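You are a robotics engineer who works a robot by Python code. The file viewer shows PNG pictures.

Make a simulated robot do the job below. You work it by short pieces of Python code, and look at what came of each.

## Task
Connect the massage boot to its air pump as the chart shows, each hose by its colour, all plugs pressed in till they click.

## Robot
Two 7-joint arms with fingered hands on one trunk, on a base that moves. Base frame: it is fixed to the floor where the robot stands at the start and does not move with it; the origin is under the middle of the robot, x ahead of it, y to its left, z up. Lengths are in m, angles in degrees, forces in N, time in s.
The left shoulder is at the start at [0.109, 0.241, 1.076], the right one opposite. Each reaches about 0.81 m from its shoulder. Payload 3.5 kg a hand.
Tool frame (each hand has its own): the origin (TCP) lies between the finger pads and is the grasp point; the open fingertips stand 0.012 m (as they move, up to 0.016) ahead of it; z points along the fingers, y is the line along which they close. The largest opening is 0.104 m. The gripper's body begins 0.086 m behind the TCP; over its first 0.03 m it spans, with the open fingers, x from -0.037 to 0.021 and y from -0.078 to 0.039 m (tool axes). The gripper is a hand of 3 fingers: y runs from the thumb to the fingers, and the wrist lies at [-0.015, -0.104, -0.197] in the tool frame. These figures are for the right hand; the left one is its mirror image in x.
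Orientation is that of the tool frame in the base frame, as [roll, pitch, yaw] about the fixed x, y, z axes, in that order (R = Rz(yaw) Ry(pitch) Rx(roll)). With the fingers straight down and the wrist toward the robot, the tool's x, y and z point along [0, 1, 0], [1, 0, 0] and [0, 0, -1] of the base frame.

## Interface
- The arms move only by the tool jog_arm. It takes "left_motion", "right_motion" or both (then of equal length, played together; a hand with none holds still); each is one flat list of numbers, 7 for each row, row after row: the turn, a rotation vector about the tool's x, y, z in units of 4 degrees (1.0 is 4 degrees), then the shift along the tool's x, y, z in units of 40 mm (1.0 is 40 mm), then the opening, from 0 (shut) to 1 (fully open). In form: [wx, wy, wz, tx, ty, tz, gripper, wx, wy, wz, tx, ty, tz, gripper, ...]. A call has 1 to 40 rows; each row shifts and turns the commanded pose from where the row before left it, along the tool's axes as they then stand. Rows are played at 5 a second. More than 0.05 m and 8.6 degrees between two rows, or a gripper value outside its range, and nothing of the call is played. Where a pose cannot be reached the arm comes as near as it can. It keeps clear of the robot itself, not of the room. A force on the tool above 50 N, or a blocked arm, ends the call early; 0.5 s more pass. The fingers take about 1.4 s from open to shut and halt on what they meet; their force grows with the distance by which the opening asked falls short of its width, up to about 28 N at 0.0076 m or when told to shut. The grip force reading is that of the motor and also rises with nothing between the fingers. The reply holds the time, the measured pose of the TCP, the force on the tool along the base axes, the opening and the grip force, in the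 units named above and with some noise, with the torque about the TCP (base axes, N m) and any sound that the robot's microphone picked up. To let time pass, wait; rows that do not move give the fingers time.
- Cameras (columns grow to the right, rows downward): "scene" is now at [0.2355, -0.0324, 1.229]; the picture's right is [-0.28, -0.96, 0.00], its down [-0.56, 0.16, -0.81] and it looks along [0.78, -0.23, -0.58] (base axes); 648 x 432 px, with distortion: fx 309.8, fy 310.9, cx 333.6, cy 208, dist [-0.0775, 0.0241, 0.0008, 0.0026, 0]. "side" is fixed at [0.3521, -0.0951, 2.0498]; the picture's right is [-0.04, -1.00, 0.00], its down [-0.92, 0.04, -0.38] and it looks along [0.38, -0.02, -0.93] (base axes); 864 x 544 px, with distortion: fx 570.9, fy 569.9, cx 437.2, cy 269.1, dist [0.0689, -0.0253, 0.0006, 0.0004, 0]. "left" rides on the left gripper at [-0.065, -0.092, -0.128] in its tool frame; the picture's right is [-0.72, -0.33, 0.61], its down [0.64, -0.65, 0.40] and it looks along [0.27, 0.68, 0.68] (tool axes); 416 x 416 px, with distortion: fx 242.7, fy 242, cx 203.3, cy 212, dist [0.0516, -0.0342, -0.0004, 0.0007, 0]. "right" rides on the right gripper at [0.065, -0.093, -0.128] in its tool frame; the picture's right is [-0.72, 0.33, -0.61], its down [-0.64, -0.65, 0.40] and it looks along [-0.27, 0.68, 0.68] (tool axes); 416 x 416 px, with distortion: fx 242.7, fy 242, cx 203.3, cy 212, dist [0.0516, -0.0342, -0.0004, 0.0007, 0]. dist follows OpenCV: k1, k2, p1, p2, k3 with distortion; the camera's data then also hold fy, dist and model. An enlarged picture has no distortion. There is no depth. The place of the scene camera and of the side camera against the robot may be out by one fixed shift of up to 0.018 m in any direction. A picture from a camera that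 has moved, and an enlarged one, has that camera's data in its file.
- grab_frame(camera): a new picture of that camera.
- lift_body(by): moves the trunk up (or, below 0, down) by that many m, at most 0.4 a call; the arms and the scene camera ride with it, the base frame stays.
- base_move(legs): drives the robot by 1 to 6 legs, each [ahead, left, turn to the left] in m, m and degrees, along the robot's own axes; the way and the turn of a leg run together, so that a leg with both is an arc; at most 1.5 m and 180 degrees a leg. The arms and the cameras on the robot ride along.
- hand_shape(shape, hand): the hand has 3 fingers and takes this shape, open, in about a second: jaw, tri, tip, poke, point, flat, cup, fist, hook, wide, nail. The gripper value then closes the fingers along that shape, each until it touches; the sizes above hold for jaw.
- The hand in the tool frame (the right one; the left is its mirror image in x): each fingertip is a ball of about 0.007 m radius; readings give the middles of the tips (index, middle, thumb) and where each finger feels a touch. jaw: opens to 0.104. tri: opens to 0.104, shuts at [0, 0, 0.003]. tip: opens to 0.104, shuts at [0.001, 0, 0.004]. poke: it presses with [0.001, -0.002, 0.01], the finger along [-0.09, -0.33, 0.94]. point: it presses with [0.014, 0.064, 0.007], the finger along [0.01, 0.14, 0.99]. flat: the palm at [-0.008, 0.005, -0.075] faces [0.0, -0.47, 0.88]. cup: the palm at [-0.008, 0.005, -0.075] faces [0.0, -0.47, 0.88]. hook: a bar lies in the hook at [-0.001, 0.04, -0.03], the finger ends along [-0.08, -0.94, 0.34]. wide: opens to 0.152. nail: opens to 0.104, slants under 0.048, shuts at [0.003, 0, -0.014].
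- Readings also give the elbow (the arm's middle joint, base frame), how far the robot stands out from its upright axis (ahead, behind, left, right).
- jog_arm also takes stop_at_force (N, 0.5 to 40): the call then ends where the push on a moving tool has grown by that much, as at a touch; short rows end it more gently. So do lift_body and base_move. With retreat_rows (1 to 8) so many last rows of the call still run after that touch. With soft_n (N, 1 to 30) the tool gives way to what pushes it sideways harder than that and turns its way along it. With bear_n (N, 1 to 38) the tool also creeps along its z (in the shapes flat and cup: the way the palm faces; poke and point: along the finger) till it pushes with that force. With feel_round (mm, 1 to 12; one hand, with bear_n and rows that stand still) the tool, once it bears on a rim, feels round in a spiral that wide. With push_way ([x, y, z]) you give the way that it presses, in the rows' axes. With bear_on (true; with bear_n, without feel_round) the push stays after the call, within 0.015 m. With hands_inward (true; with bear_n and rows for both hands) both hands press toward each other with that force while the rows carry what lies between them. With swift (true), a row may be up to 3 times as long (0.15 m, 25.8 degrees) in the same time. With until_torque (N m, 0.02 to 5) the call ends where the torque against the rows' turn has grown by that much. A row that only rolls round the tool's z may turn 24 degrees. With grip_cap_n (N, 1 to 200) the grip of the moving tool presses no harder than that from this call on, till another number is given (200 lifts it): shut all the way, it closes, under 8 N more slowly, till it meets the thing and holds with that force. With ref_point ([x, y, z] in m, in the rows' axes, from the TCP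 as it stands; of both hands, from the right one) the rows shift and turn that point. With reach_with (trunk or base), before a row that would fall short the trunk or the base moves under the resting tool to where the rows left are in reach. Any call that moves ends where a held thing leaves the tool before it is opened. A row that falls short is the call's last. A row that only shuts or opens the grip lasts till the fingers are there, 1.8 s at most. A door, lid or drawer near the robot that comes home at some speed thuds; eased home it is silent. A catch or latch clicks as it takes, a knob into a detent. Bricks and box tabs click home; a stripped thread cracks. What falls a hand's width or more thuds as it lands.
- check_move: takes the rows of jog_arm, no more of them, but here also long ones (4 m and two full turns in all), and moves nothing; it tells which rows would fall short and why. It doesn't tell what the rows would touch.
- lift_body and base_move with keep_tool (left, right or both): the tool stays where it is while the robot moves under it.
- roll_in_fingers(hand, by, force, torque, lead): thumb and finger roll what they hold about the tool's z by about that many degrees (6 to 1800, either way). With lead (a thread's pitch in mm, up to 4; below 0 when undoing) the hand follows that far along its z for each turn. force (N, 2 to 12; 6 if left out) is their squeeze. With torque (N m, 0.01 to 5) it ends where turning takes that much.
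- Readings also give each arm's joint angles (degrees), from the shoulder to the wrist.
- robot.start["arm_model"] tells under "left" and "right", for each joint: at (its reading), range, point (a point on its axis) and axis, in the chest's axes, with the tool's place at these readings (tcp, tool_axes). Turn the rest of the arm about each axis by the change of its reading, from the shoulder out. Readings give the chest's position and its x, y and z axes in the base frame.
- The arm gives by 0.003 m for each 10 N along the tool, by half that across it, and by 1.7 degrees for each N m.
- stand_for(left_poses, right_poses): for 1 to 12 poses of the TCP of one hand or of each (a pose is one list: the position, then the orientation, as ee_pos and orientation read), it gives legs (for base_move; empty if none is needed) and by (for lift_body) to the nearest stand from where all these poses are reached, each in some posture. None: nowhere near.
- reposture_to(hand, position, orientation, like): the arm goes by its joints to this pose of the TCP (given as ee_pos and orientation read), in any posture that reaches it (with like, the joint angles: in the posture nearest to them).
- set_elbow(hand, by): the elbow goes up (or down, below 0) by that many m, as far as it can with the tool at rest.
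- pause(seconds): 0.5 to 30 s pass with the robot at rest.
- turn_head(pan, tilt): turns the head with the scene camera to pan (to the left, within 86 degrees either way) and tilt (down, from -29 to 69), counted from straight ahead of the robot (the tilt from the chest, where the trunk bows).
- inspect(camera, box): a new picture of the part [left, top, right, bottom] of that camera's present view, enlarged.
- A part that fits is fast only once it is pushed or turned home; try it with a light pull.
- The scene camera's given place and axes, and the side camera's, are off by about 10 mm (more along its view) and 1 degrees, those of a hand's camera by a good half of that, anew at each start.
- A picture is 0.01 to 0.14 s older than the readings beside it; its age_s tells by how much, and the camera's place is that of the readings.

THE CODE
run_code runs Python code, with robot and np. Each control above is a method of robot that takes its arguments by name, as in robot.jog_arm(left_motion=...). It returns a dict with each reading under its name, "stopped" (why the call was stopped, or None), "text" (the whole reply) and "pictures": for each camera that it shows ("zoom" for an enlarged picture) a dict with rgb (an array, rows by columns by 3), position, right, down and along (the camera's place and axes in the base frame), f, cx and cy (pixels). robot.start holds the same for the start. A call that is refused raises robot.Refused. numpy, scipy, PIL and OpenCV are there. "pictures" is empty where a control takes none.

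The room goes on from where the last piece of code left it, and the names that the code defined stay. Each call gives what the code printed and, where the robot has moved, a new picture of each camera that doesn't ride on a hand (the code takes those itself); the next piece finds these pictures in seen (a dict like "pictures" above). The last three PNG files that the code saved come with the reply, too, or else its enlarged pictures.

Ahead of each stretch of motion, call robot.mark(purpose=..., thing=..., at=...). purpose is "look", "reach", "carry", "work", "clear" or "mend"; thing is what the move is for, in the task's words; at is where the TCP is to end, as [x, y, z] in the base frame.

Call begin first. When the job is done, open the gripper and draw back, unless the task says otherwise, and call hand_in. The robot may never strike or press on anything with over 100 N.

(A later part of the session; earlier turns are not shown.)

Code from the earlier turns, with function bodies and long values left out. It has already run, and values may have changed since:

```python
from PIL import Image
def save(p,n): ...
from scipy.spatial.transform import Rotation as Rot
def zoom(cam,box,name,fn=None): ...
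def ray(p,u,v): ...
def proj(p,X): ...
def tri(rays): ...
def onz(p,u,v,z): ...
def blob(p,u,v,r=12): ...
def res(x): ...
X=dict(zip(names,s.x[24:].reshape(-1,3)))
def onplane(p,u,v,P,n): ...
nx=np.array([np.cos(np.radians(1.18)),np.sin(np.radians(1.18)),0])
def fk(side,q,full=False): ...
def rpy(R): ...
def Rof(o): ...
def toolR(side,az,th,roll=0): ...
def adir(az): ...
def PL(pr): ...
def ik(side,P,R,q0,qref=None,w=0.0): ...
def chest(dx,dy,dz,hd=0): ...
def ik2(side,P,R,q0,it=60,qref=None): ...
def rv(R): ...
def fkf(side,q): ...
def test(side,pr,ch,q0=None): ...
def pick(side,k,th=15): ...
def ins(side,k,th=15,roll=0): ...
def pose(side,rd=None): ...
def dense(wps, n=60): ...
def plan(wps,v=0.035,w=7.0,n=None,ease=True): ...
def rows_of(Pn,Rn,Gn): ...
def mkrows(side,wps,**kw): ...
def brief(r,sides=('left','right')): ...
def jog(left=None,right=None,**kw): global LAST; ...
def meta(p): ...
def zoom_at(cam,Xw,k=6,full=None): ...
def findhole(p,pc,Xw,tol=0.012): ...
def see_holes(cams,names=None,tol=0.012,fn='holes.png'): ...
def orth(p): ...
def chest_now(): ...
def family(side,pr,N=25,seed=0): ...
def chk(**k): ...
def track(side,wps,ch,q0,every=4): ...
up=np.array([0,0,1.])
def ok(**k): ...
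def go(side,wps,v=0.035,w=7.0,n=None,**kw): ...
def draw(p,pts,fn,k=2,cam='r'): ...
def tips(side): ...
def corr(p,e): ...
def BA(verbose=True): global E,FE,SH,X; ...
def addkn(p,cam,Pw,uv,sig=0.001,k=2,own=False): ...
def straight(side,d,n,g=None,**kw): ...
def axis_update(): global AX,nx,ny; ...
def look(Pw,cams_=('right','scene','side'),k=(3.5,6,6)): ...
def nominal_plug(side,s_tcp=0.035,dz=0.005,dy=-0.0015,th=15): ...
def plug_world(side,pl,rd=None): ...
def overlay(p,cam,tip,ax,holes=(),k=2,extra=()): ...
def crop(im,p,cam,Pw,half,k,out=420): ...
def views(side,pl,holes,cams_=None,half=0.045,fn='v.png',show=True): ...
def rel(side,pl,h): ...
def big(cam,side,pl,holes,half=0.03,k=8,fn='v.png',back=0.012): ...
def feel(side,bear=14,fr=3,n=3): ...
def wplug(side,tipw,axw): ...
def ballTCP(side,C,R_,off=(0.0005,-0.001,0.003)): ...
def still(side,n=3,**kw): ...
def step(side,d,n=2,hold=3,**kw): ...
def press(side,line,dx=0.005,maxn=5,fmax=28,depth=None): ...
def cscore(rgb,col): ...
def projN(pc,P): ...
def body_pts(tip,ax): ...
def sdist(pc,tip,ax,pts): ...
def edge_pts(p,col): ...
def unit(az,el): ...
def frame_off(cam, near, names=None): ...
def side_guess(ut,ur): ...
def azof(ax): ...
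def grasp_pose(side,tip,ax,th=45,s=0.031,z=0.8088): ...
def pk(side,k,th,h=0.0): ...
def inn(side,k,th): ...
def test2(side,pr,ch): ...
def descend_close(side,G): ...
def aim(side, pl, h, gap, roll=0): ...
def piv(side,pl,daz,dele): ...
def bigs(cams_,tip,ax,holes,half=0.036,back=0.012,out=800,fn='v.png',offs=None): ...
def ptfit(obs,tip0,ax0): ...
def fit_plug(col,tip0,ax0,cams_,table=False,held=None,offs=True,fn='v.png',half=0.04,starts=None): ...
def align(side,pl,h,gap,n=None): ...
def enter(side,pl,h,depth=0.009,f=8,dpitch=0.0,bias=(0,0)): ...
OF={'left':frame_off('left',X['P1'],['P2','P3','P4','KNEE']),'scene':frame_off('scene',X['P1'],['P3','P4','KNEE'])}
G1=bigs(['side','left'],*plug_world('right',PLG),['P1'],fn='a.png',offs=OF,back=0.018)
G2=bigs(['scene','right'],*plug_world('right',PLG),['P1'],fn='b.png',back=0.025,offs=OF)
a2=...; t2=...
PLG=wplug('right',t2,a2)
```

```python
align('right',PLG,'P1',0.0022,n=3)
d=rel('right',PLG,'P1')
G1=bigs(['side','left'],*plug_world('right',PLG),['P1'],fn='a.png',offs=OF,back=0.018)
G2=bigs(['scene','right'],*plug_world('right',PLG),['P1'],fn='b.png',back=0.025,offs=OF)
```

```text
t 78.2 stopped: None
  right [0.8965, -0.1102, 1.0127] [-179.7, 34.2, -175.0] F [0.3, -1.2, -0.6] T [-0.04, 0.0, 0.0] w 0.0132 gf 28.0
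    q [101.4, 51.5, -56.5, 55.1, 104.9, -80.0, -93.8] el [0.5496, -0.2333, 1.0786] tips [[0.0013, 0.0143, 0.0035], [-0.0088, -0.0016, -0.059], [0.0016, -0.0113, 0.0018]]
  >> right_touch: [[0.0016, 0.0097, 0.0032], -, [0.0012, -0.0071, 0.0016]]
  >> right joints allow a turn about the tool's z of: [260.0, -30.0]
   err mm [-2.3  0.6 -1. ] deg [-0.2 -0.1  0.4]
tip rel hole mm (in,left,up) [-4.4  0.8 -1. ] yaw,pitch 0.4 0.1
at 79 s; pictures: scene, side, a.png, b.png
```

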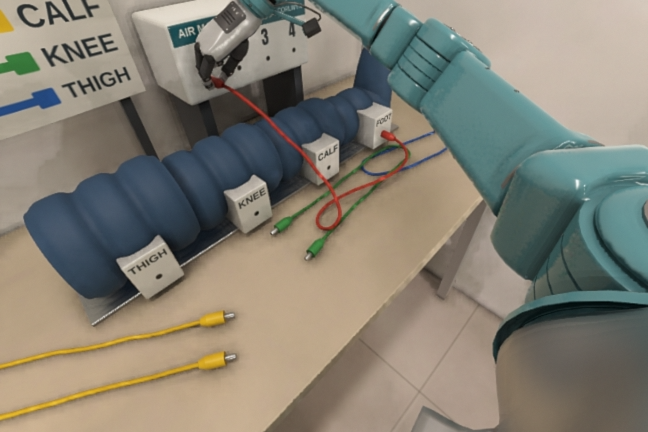

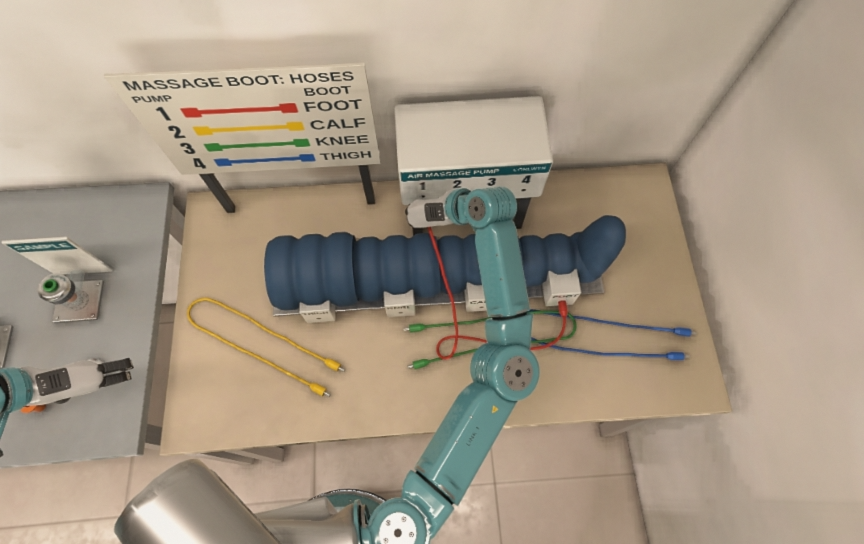

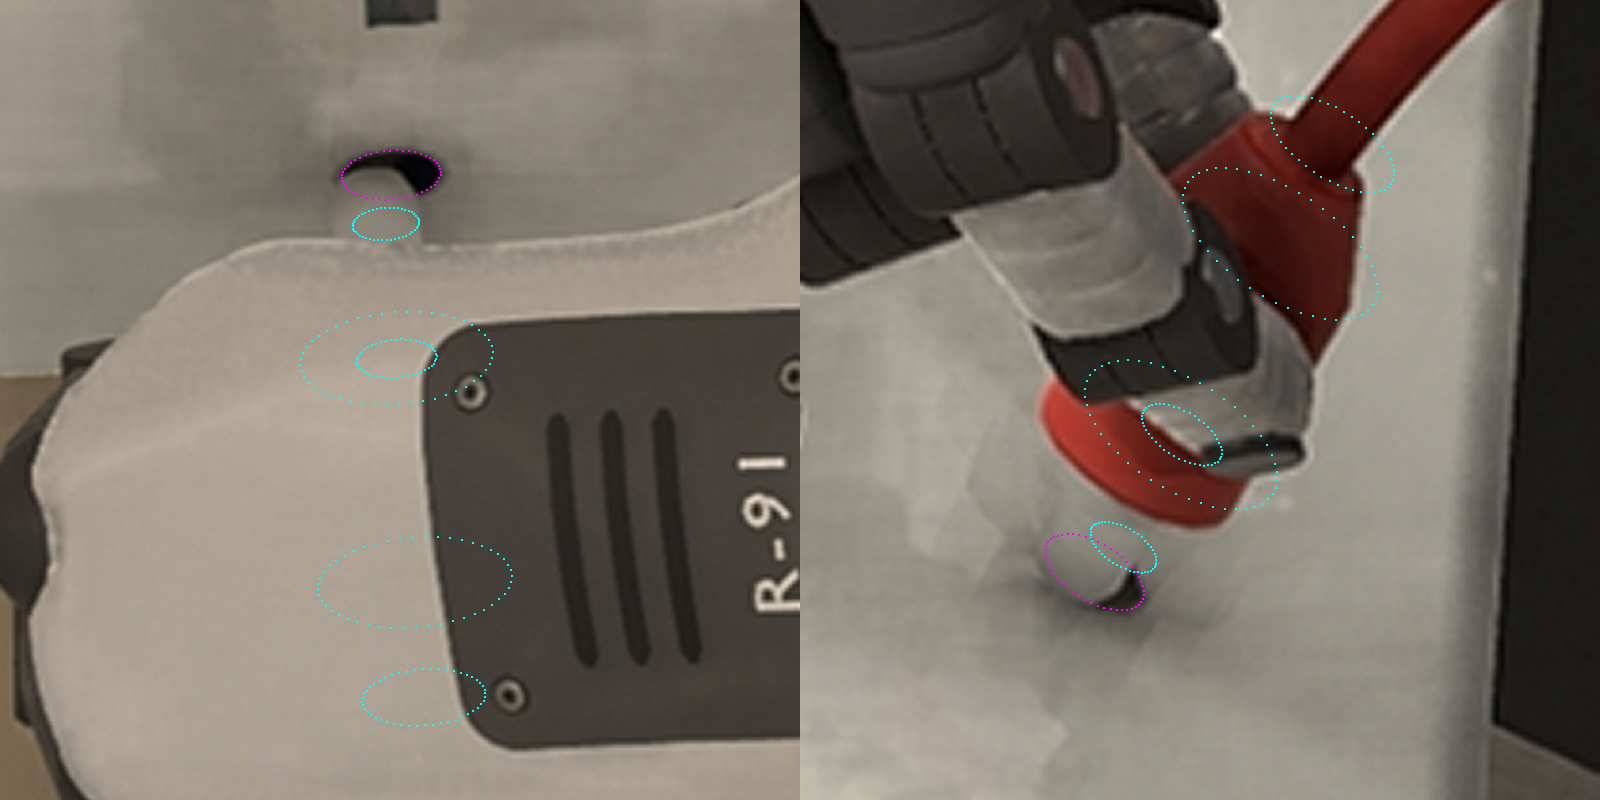

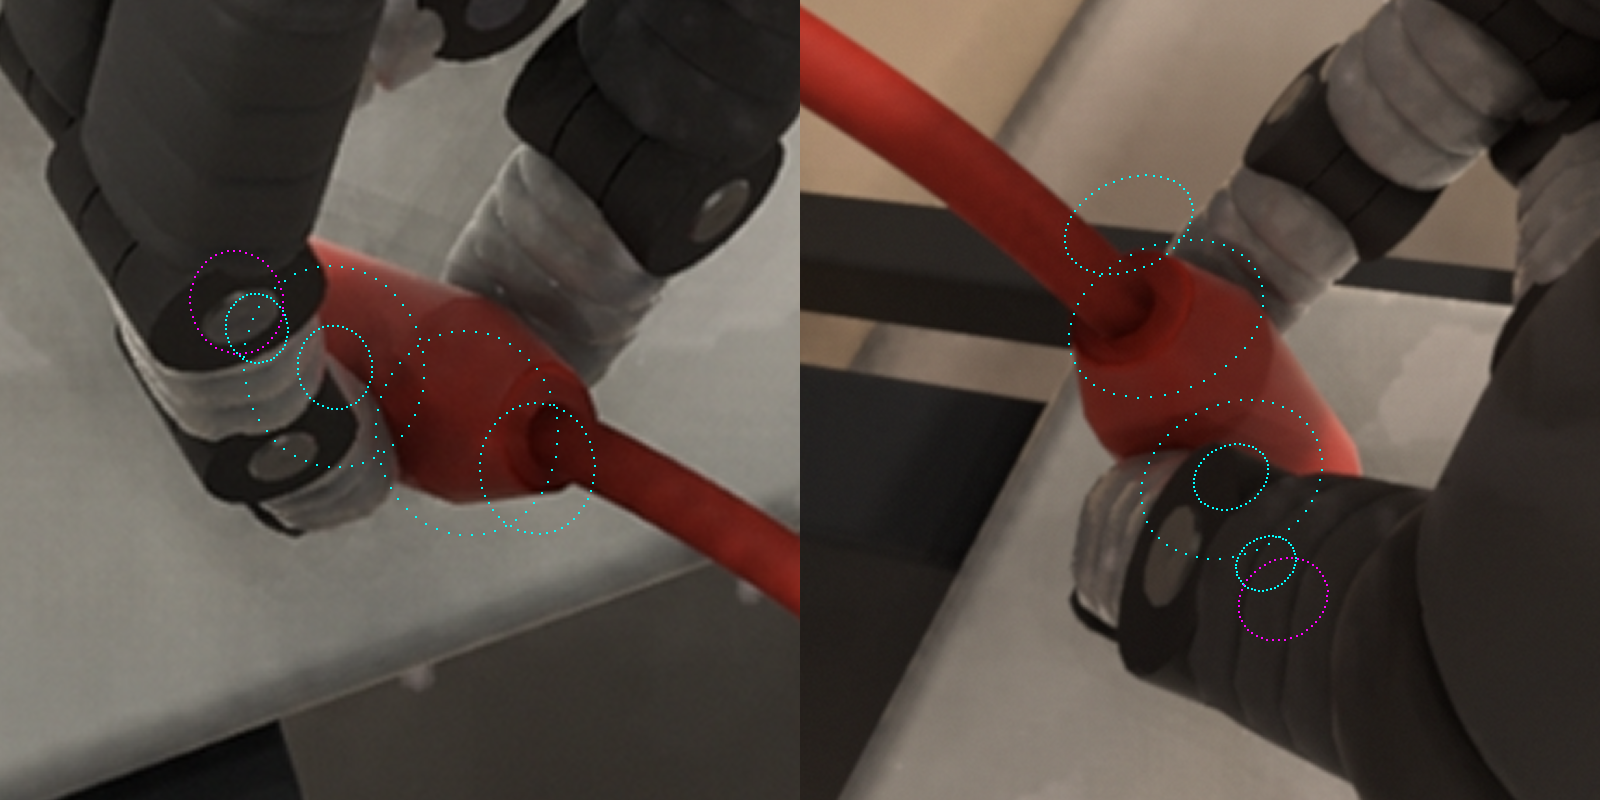

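```python
t2,a2=ptfit([(G2['scene'],.048,(553,428)),(G2['right'],.048,(1134,302)),(G1['left'],.048,(1305,157)),(G1['left'],.0138,(1138,452)),(G1['side'],0,(377,185)),(G1['left'],0,(1087,562))],*plug_world('right',PLG))
PLG=wplug('right',t2,a2);d=rel('right',PLG,'P1');print(PLG)
r=robot.grab_frame(camera='right');print({k:v for k,v in r.items() if k not in('pictures','text')})
```

```text
res mm [-0.1  0.2 -0.1 -0.4  0.  -1.   0.7 -0.1  0.2 -0.9 -0.3  0.7]
tip rel hole mm (in,left,up) [-0.6  1.1  1.2] yaw,pitch 5.8 1.5
(array([-0.0284, -0.001 ,  0.0202]), array([-0.8408,  0.0377,  0.54  ]))
{'stopped': None, 'taken': ''}
at 80 s; pictures: none, as the robot has not moved
```

```python
G1=bigs(['side','left'],*plug_world('right',PLG),['P1'],fn='a.png',offs=OF,back=0.006,half=0.025)
```

```text
at 80 s; pictures: a.png
```

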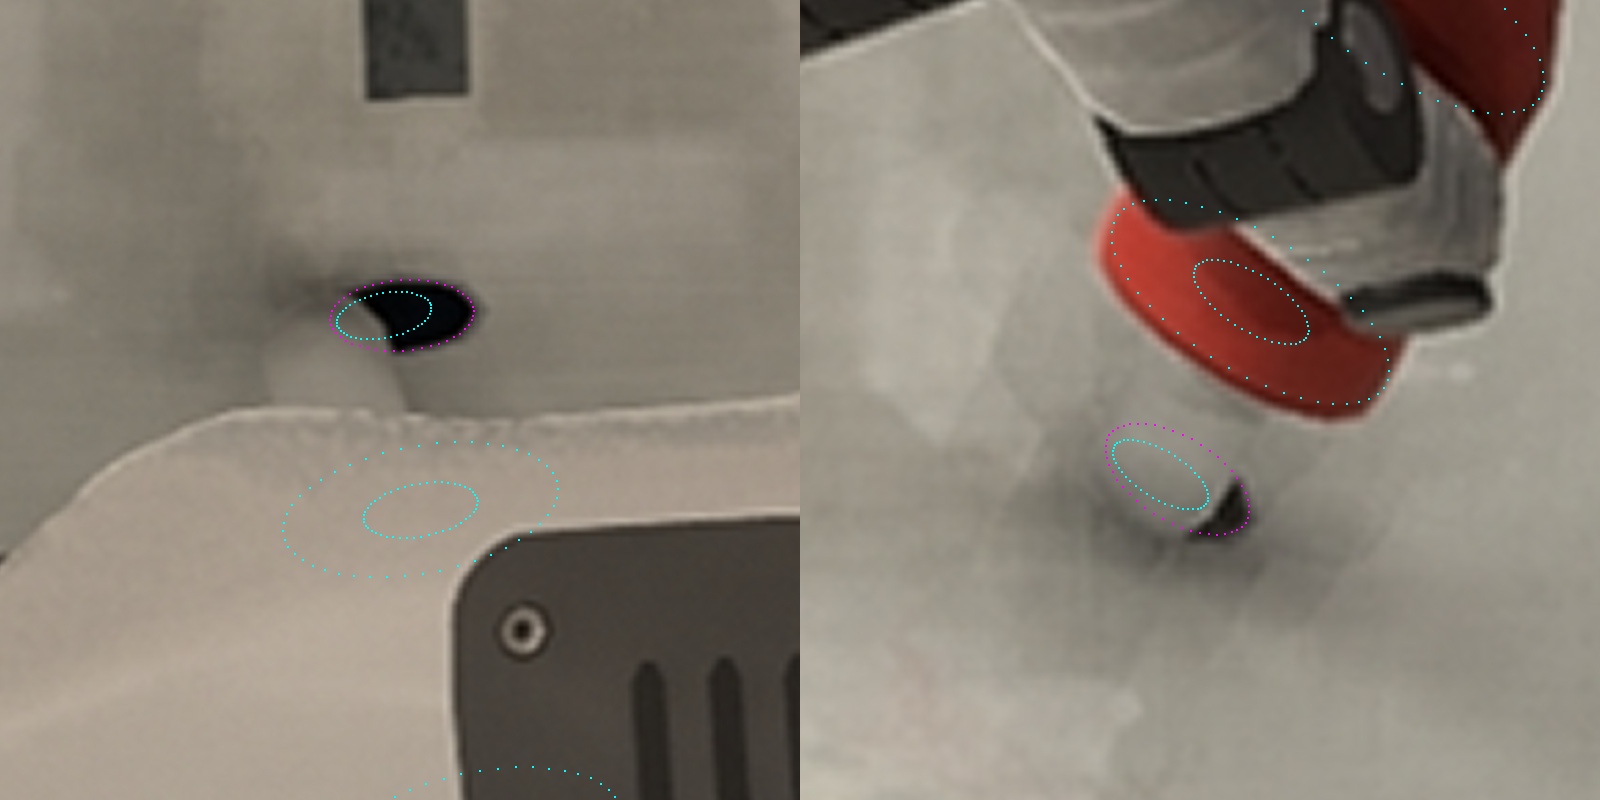

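```python
r=robot.pause(seconds=0.6);LAST=r;brief(r,['right'])
G1=bigs(['side','left'],*plug_world('right',PLG),['P1'],fn='a.png',offs=OF,back=0.018)
G2=bigs(['scene','right'],*plug_world('right',PLG),['P1'],fn='b.png',back=0.025,offs=OF)
```

```text
t 80.2 stopped: None
  right [0.8964, -0.1107, 1.0125] [-179.7, 34.2, -175.1] F [0.2, -0.1, -0.3] T [-0.01, 0.0, -0.04] w 0.0129 gf 27.8
    q [101.4, 51.6, -56.5, 55.1, 104.8, -79.9, -93.7] el [0.5488, -0.2318, 1.0783] tips [[0.0005, 0.0133, 0.0029], [-0.0088, -0.0016, -0.059], [-0.0009, -0.0119, 0.0021]]
  >> left_mean force: [0.04, 0.13, -0.08]
  >> right_mean force: [-0.36, -0.08, -0.22]
  >> right_touch: [[0.0009, 0.0101, 0.0031], -, [-0.0007, -0.0086, 0.0031]]
at 81 s; pictures: scene, side, a.png, b.png
```

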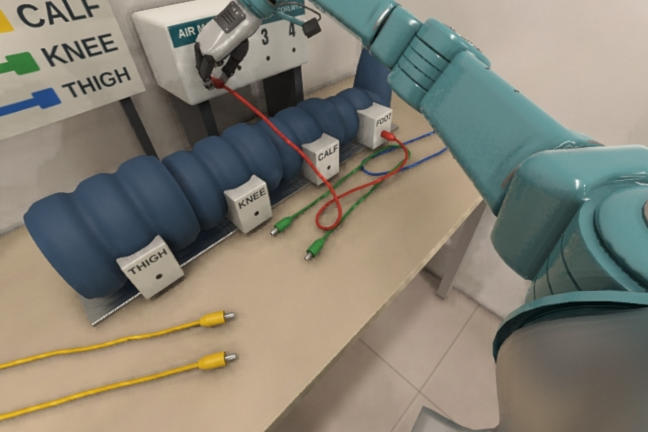

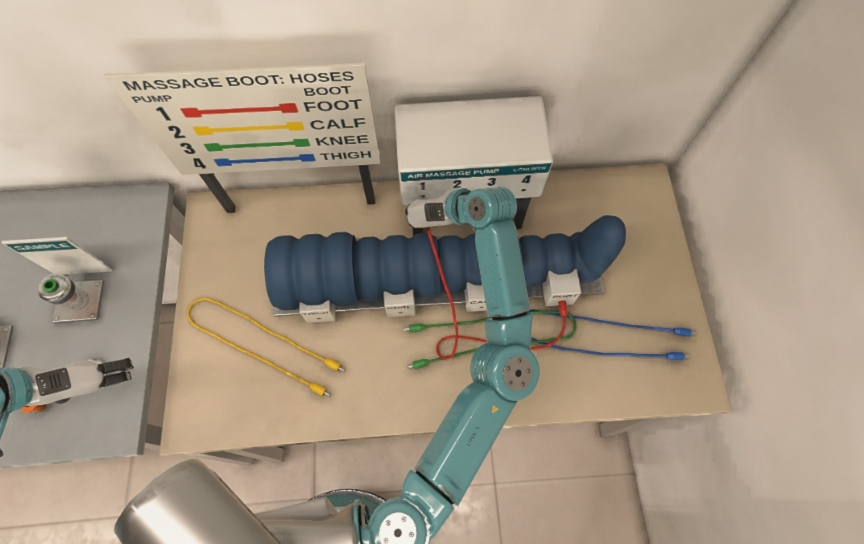

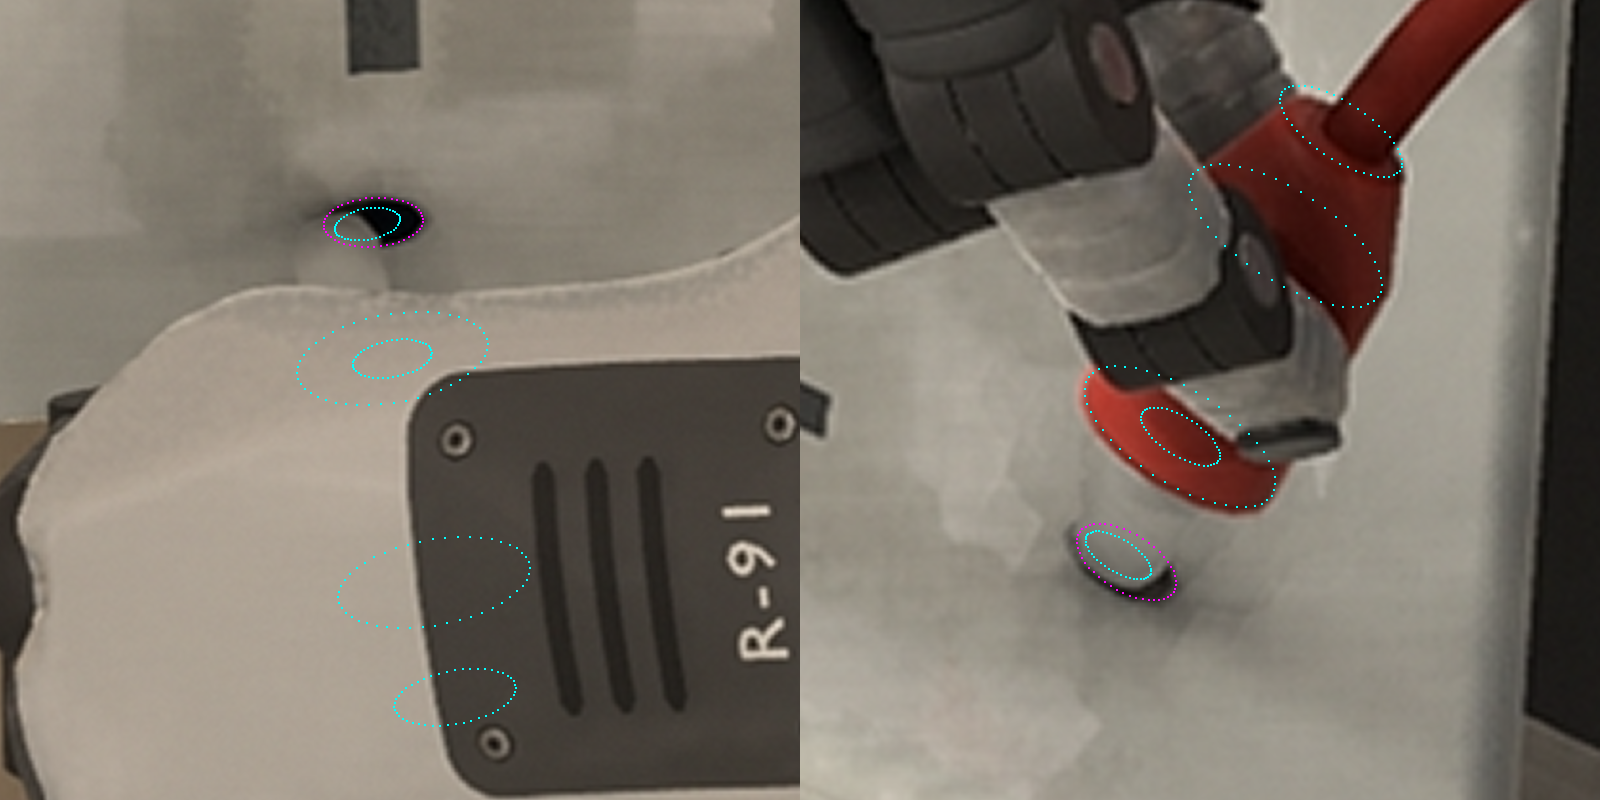

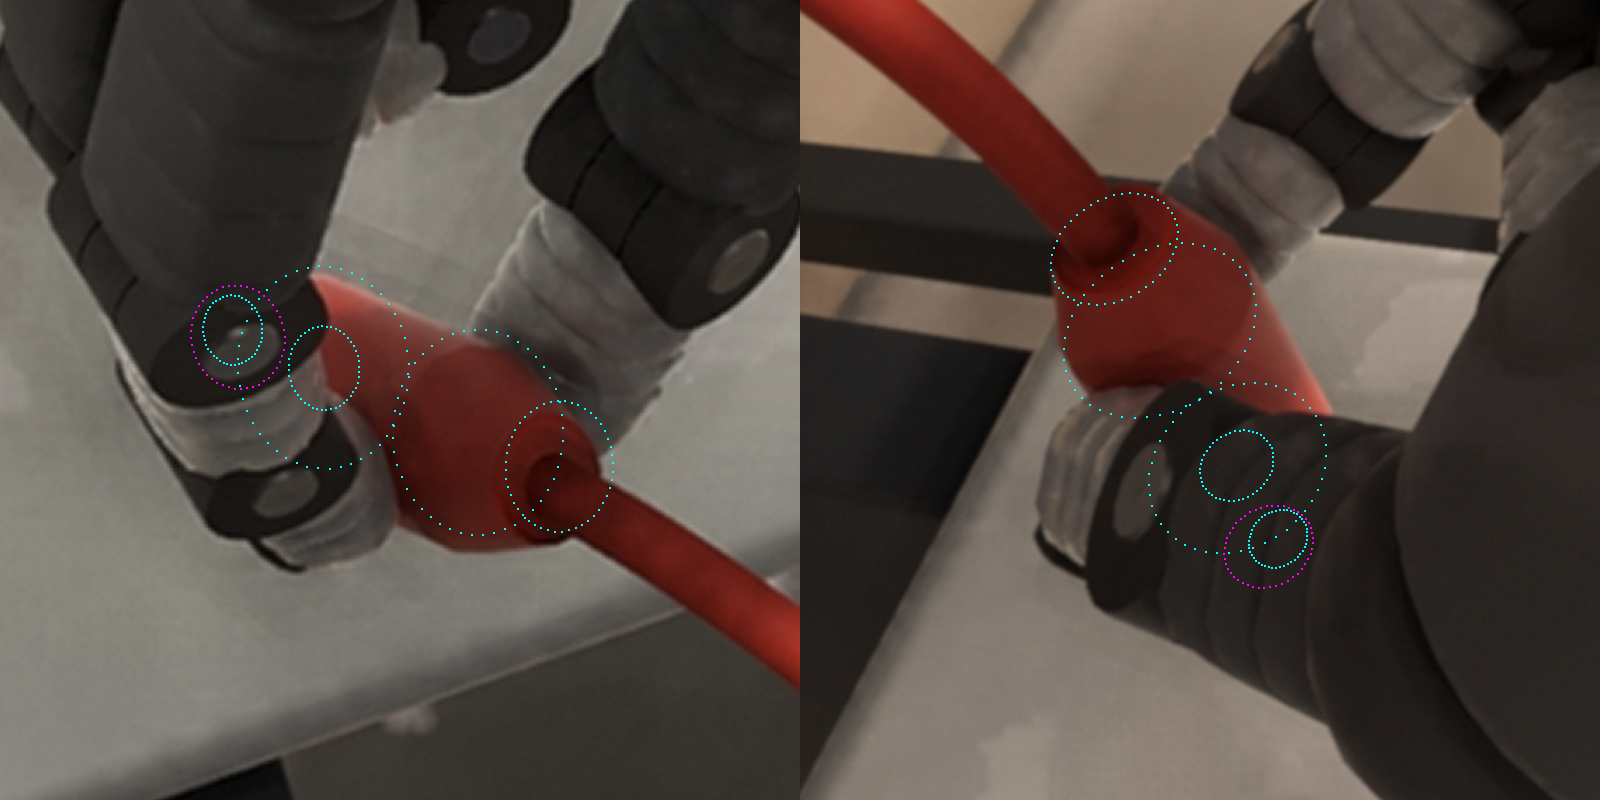

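```python
def series(n,side='right',h='P1',cap=None):
    M=Image.new('RGB',(260*n,520))
    for i in range(n):
        global LAST
        r=robot.pause(seconds=0.5);LAST=r
        tip,ax=plug_world(side,PLG)
        for j,cam in enumerate(['side',side]):
            C=X[h] if cam=='side' else tip-ax*0.04
            p=zoom_at(cam,C,k=6 if cam=='side' else 3);M.paste(crop(Image.fromarray(p['rgb']),p,cam,C,0.012 if cam=='side' else 0.022,1,260),(260*i,260*j))
        print(r['clock'],r[side+'_ee_pos'],r[side+'_grip_width'],r[side+'_grasp_force'],r[side+'_fingertips'][0],r[side+'_fingertips'][2],r[side+'_mean force'])
    M.save('v.png')
series(6)
```

```text
81.1 [0.8964, -0.1107, 1.0124] 0.0129 28.2 [0.0005, 0.0133, 0.0029] [-0.0001, -0.0119, 0.0021] [-0.56, 0.0, -0.78]
81.6 [0.8964, -0.1107, 1.0125] 0.0129 28.2 [0.0005, 0.0133, 0.0029] [-0.0001, -0.0119, 0.0021] [-0.22, -0.18, -0.31]
82.1 [0.8964, -0.1107, 1.0124] 0.013 27.8 [0.0006, 0.0144, 0.0031] [0.0032, -0.0116, 0.0021] [-0.09, -0.04, -0.07]
82.9 [0.8964, -0.1106, 1.0125] 0.013 27.9 [0.0006, 0.0144, 0.0031] [0.0039, -0.0124, 0.0015] [-0.03, 0.11, -0.01]
83.4 [0.8964, -0.1107, 1.0124] 0.013 28.3 [0.0006, 0.0144, 0.0031] [0.0027, -0.0123, 0.0026] [0.01, 0.01, -0.32]
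84.1 [0.8964, -0.1107, 1.0124] 0.013 28.2 [0.0006, 0.0144, 0.0031] [0.001, -0.0127, 0.0027] [-0.1, -0.22, -0.31]
at 84 s; pictures: scene, side, v.png
```

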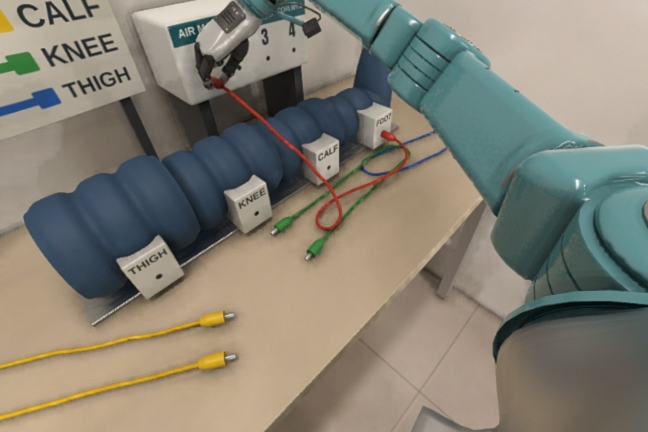

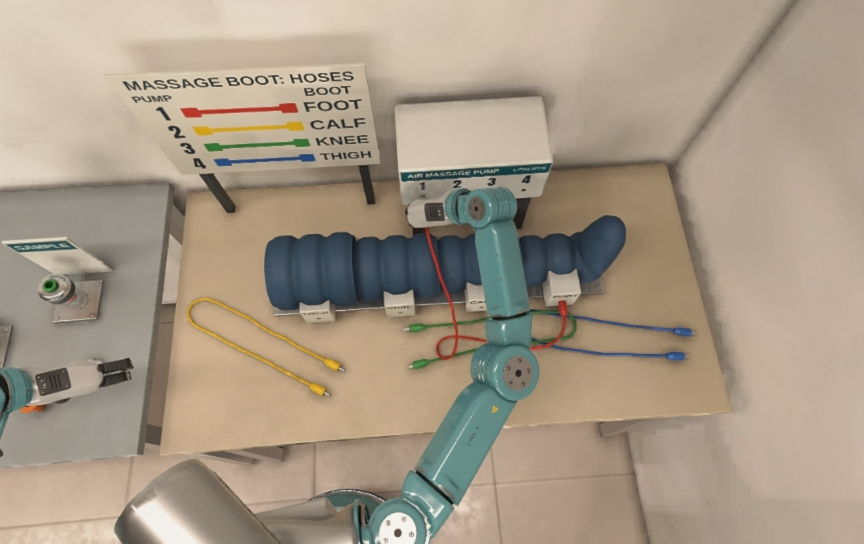

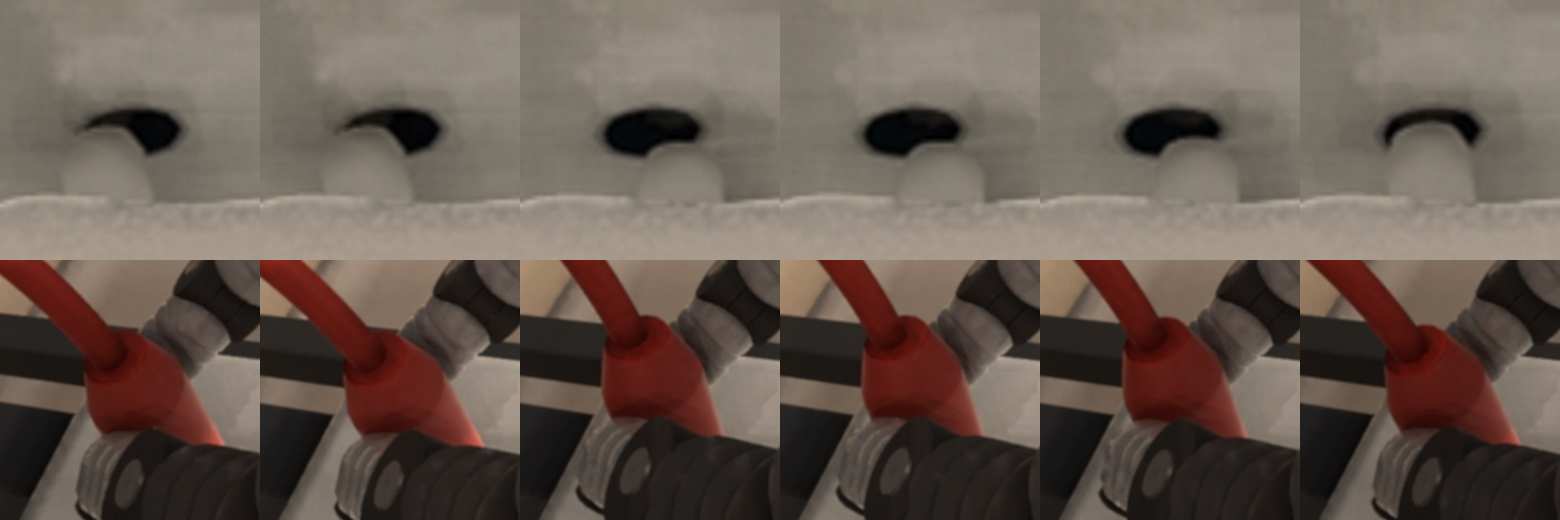

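```python
r=jog(right=[0,0,0,0,0,0,0.0],grip_cap_n=14)
series(6)
```

```text
t 85.3 stopped: None
  right [0.8964, -0.1107, 1.0125] [-179.7, 34.2, -175.1] F [-0.5, -0.9, 0.0] T [0.02, -0.03, 0.01] w 0.0143 gf 15.7
    q [101.4, 51.6, -56.5, 55.1, 104.8, -80.0, -93.7] el [0.5512, -0.2328, 1.0805] tips [[-0.0008, 0.0139, 0.0033], [-0.0088, -0.0016, -0.059], [-0.0011, -0.0141, 0.0022]]
  >> left_mean force: [-0.17, 0.11, -0.13]
  >> right_mean force: [-0.27, 0.07, -0.28]
  >> right_touch: [[0.0003, 0.0094, 0.003], -, [-0.0012, -0.0081, 0.0026]]
  >> right joints allow a turn about the tool's z of: [260.0, -30.0]
85.8 [0.8964, -0.1107, 1.0124] 0.0147 13.7 [-0.0008, 0.0139, 0.0033] [-0.0014, -0.0137, 0.0029] [0.04, 0.01, -0.04]
86.6 [0.8964, -0.1107, 1.0124] 0.0146 13.9 [0.001, 0.0132, 0.0026] [-0.0014, -0.0137, 0.0029] [-0.5, -0.04, -0.11]
87.1 [0.8964, -0.1107, 1.0124] 0.0146 13.5 [0.001, 0.0132, 0.0026] [-0.0014, -0.0137, 0.0029] [-0.23, 0.1, -0.31]
87.6 [0.8964, -0.1107, 1.0125] 0.0146 13.9 [0.001, 0.0132, 0.0026] [-0.0014, -0.0137, 0.0029] [0.03, 0.11, -0.43]
88.1 [0.8964, -0.1107, 1.0125] 0.0146 13.9 [0.001, 0.0132, 0.0026] [-0.0014, -0.0137, 0.0029] [0.19, 0.05, -0.02]
88.6 [0.8964, -0.1107, 1.0125] 0.0141 14.2 [0.0017, 0.0138, 0.003] [0.0011, -0.014, 0.0027] [-0.26, 0.08, -0.22]
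at 89 s; pictures: scene, side, v.png
```

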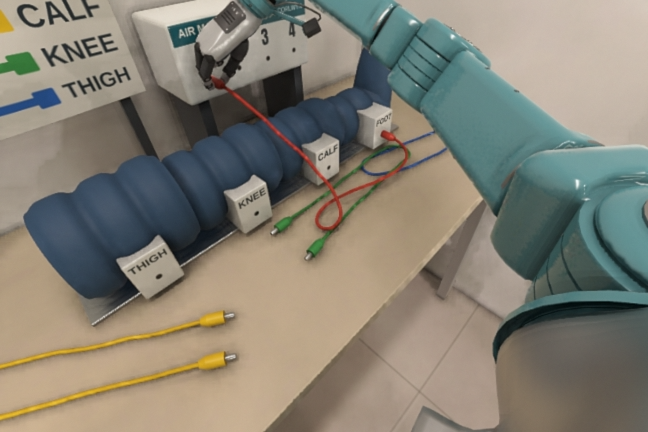

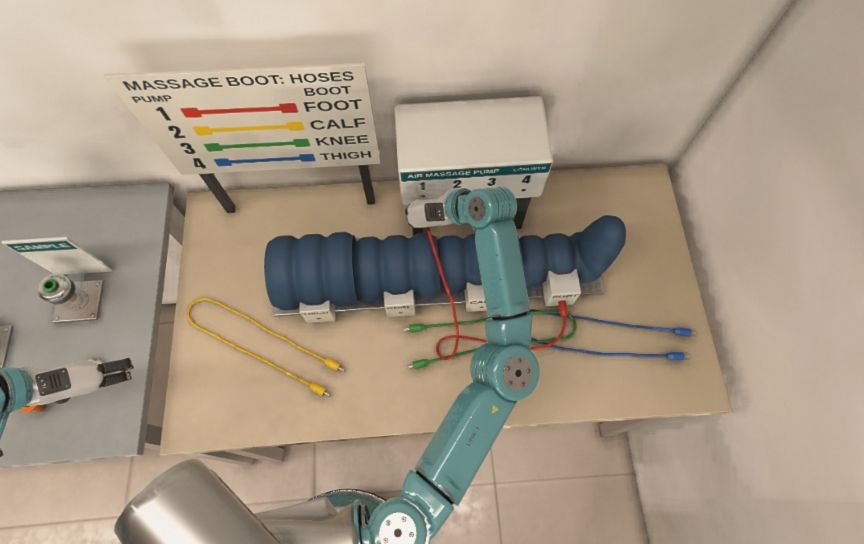

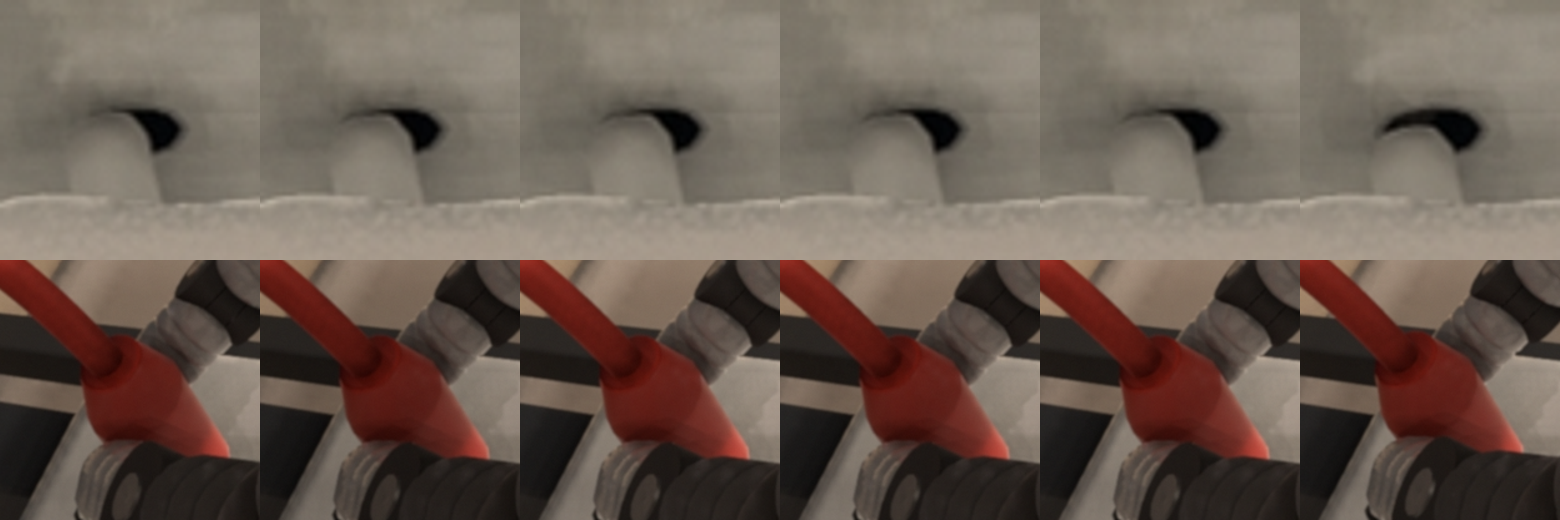

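```python
G1=bigs(['side','left'],*plug_world('right',PLG),['P1'],fn='a.png',offs=OF,back=0.018)
G2=bigs(['scene','right'],*plug_world('right',PLG),['P1'],fn='b.png',back=0.025,offs=OF)
```

```text
at 89 s; pictures: a.png, b.png
```

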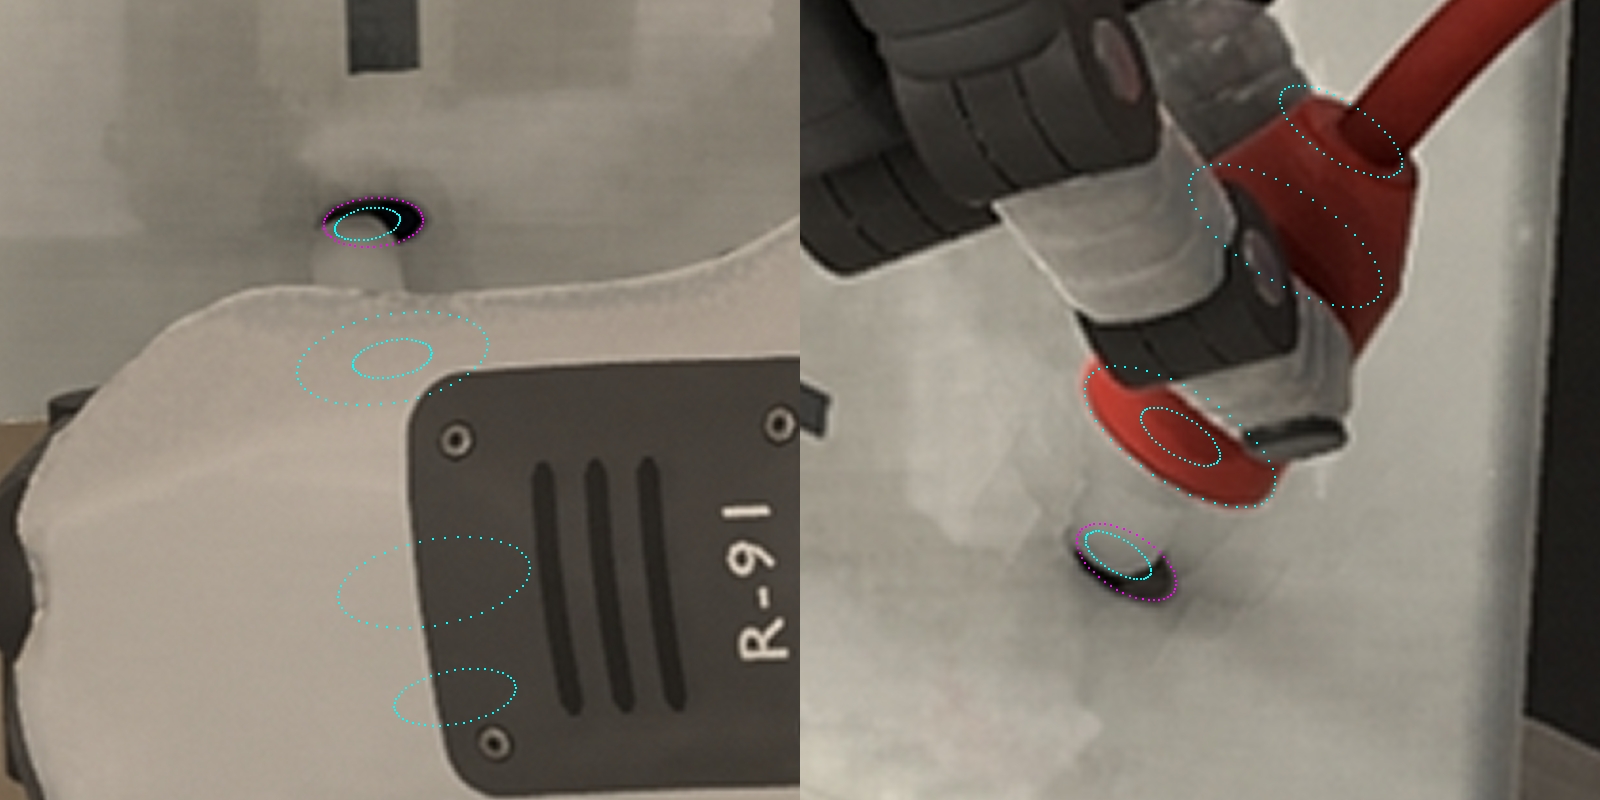

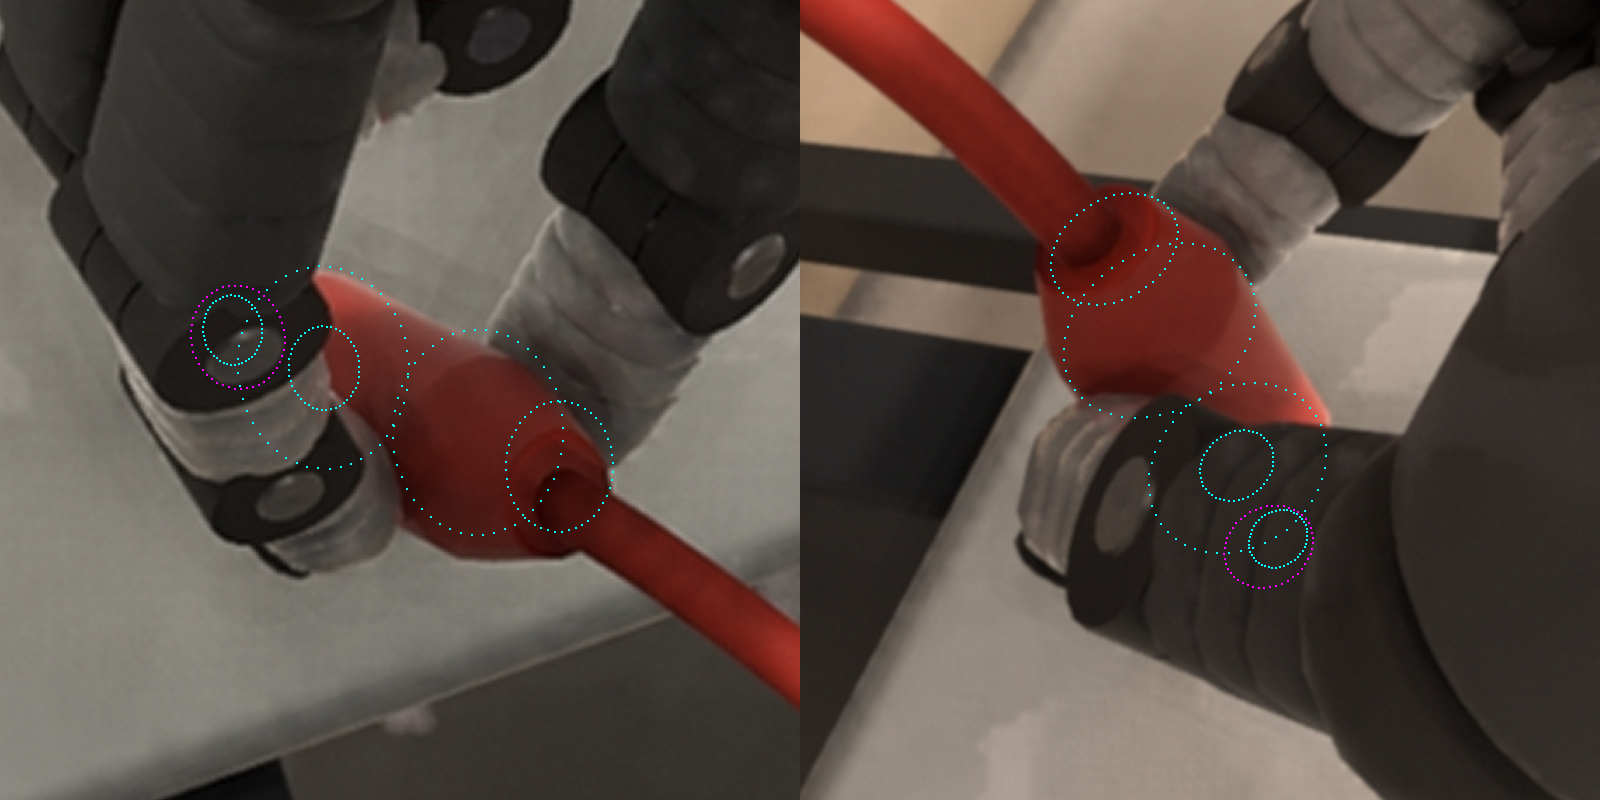

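```python
t2,a2=ptfit([(G2['scene'],.048,(556,491)),(G2['right'],.048,(1102,237)),(G1['left'],.048,(1358,144)),(G1['left'],.0138,(1180,432)),(G1['side'],0,(354,234)),(G1['left'],0,(1117,545))],*plug_world('right',PLG))
PLG=wplug('right',t2,a2);d=rel('right',PLG,'P1')
```

```text
res mm [ 0.3 -0.2 -0.1 -0.6  0.2 -0.4  0.2  0.3  0.3 -0.4 -0.4  0.5]
tip rel hole mm (in,left,up) [-1.6  1.5  1.7] yaw,pitch 5.6 4.1
at 89 s; pictures: none, as the robot has not moved
```

```python
def enter(side,pl,h,depth=0.009,f=5,dpitch=0.0,dyaw=0.0,bias=(0,0),gap=0.002):
    P_,R_=pose(side);a_=R_@pl[1];tgt=unit(np.radians(AX+dyaw),np.radians(dpitch));v=np.cross(a_,tgt)
    R2=Rot.from_rotvec(v/max(np.linalg.norm(v),1e-9)*np.arcsin(np.linalg.norm(v))).as_matrix()@R_
    H=X[h]+ny*bias[0]+up*bias[1]
    P2=H-nx*gap-R2@pl[0];n1=int(max(2,np.ceil(np.linalg.norm(P2-P_)/0.005),np.ceil(np.degrees(np.linalg.norm(v))/2.5)))
    r1=rows_of(*plan([(P_,R_,0),(P2,R2,0)],n=n1,ease=False));n2=int(round((depth+gap)/0.002))
    r2=([0,0,0]+[float(x) for x in R2.T@nx*(depth+gap)/n2/0.04]+[0.0])*n2
    r=jog(**{side:r1+r2},stop_at_force=f);rel(side,pl,h);return r
r=enter('right',PLG,'P1',dyaw=2.0)
G1=bigs(['side','left'],*plug_world('right',PLG),['P1'],fn='a.png',offs=OF,back=0.018)
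G2=bigs(['scene','right'],*plug_world('right',PLG),['P1'],fn='b.png',back=0.025,offs=OF)
```

```text
t 91.3 stopped: stopped in row 9 (right hand): the force on the tool changed by as much as was asked; the commanded pose now lies on the row's line, as far along as the tool got
  right [0.9069, -0.1096, 1.0147] [-179.5, 30.2, -178.7] F [-2.3, 0.7, 0.0] T [0.01, 0.0, 0.04] w 0.0141 gf 14.5
    q [104.6, 47.4, -57.9, 48.2, 102.0, -82.3, -90.7] el [0.563, -0.2154, 1.0907] tips [[0.0017, 0.0138, 0.003], [-0.0088, -0.0016, -0.059], [0.0026, -0.0142, 0.0028]]
  >> right_touch: [[0.0019, 0.0092, 0.005], -, [0.0016, -0.0078, 0.0025]]
  >> right joints allow a turn about the tool's z of: [230.0, -20.0]
  >> stopped in row 9 (right hand): the force on the tool changed by as much as was asked; the commanded pose now lies on the row's line, as far along as the tool got
tip rel hole mm (in,left,up) [8.9 0.2 1.6] yaw,pitch 1.9 0.1
at 91 s; pictures: scene, side, a.png, b.png
```

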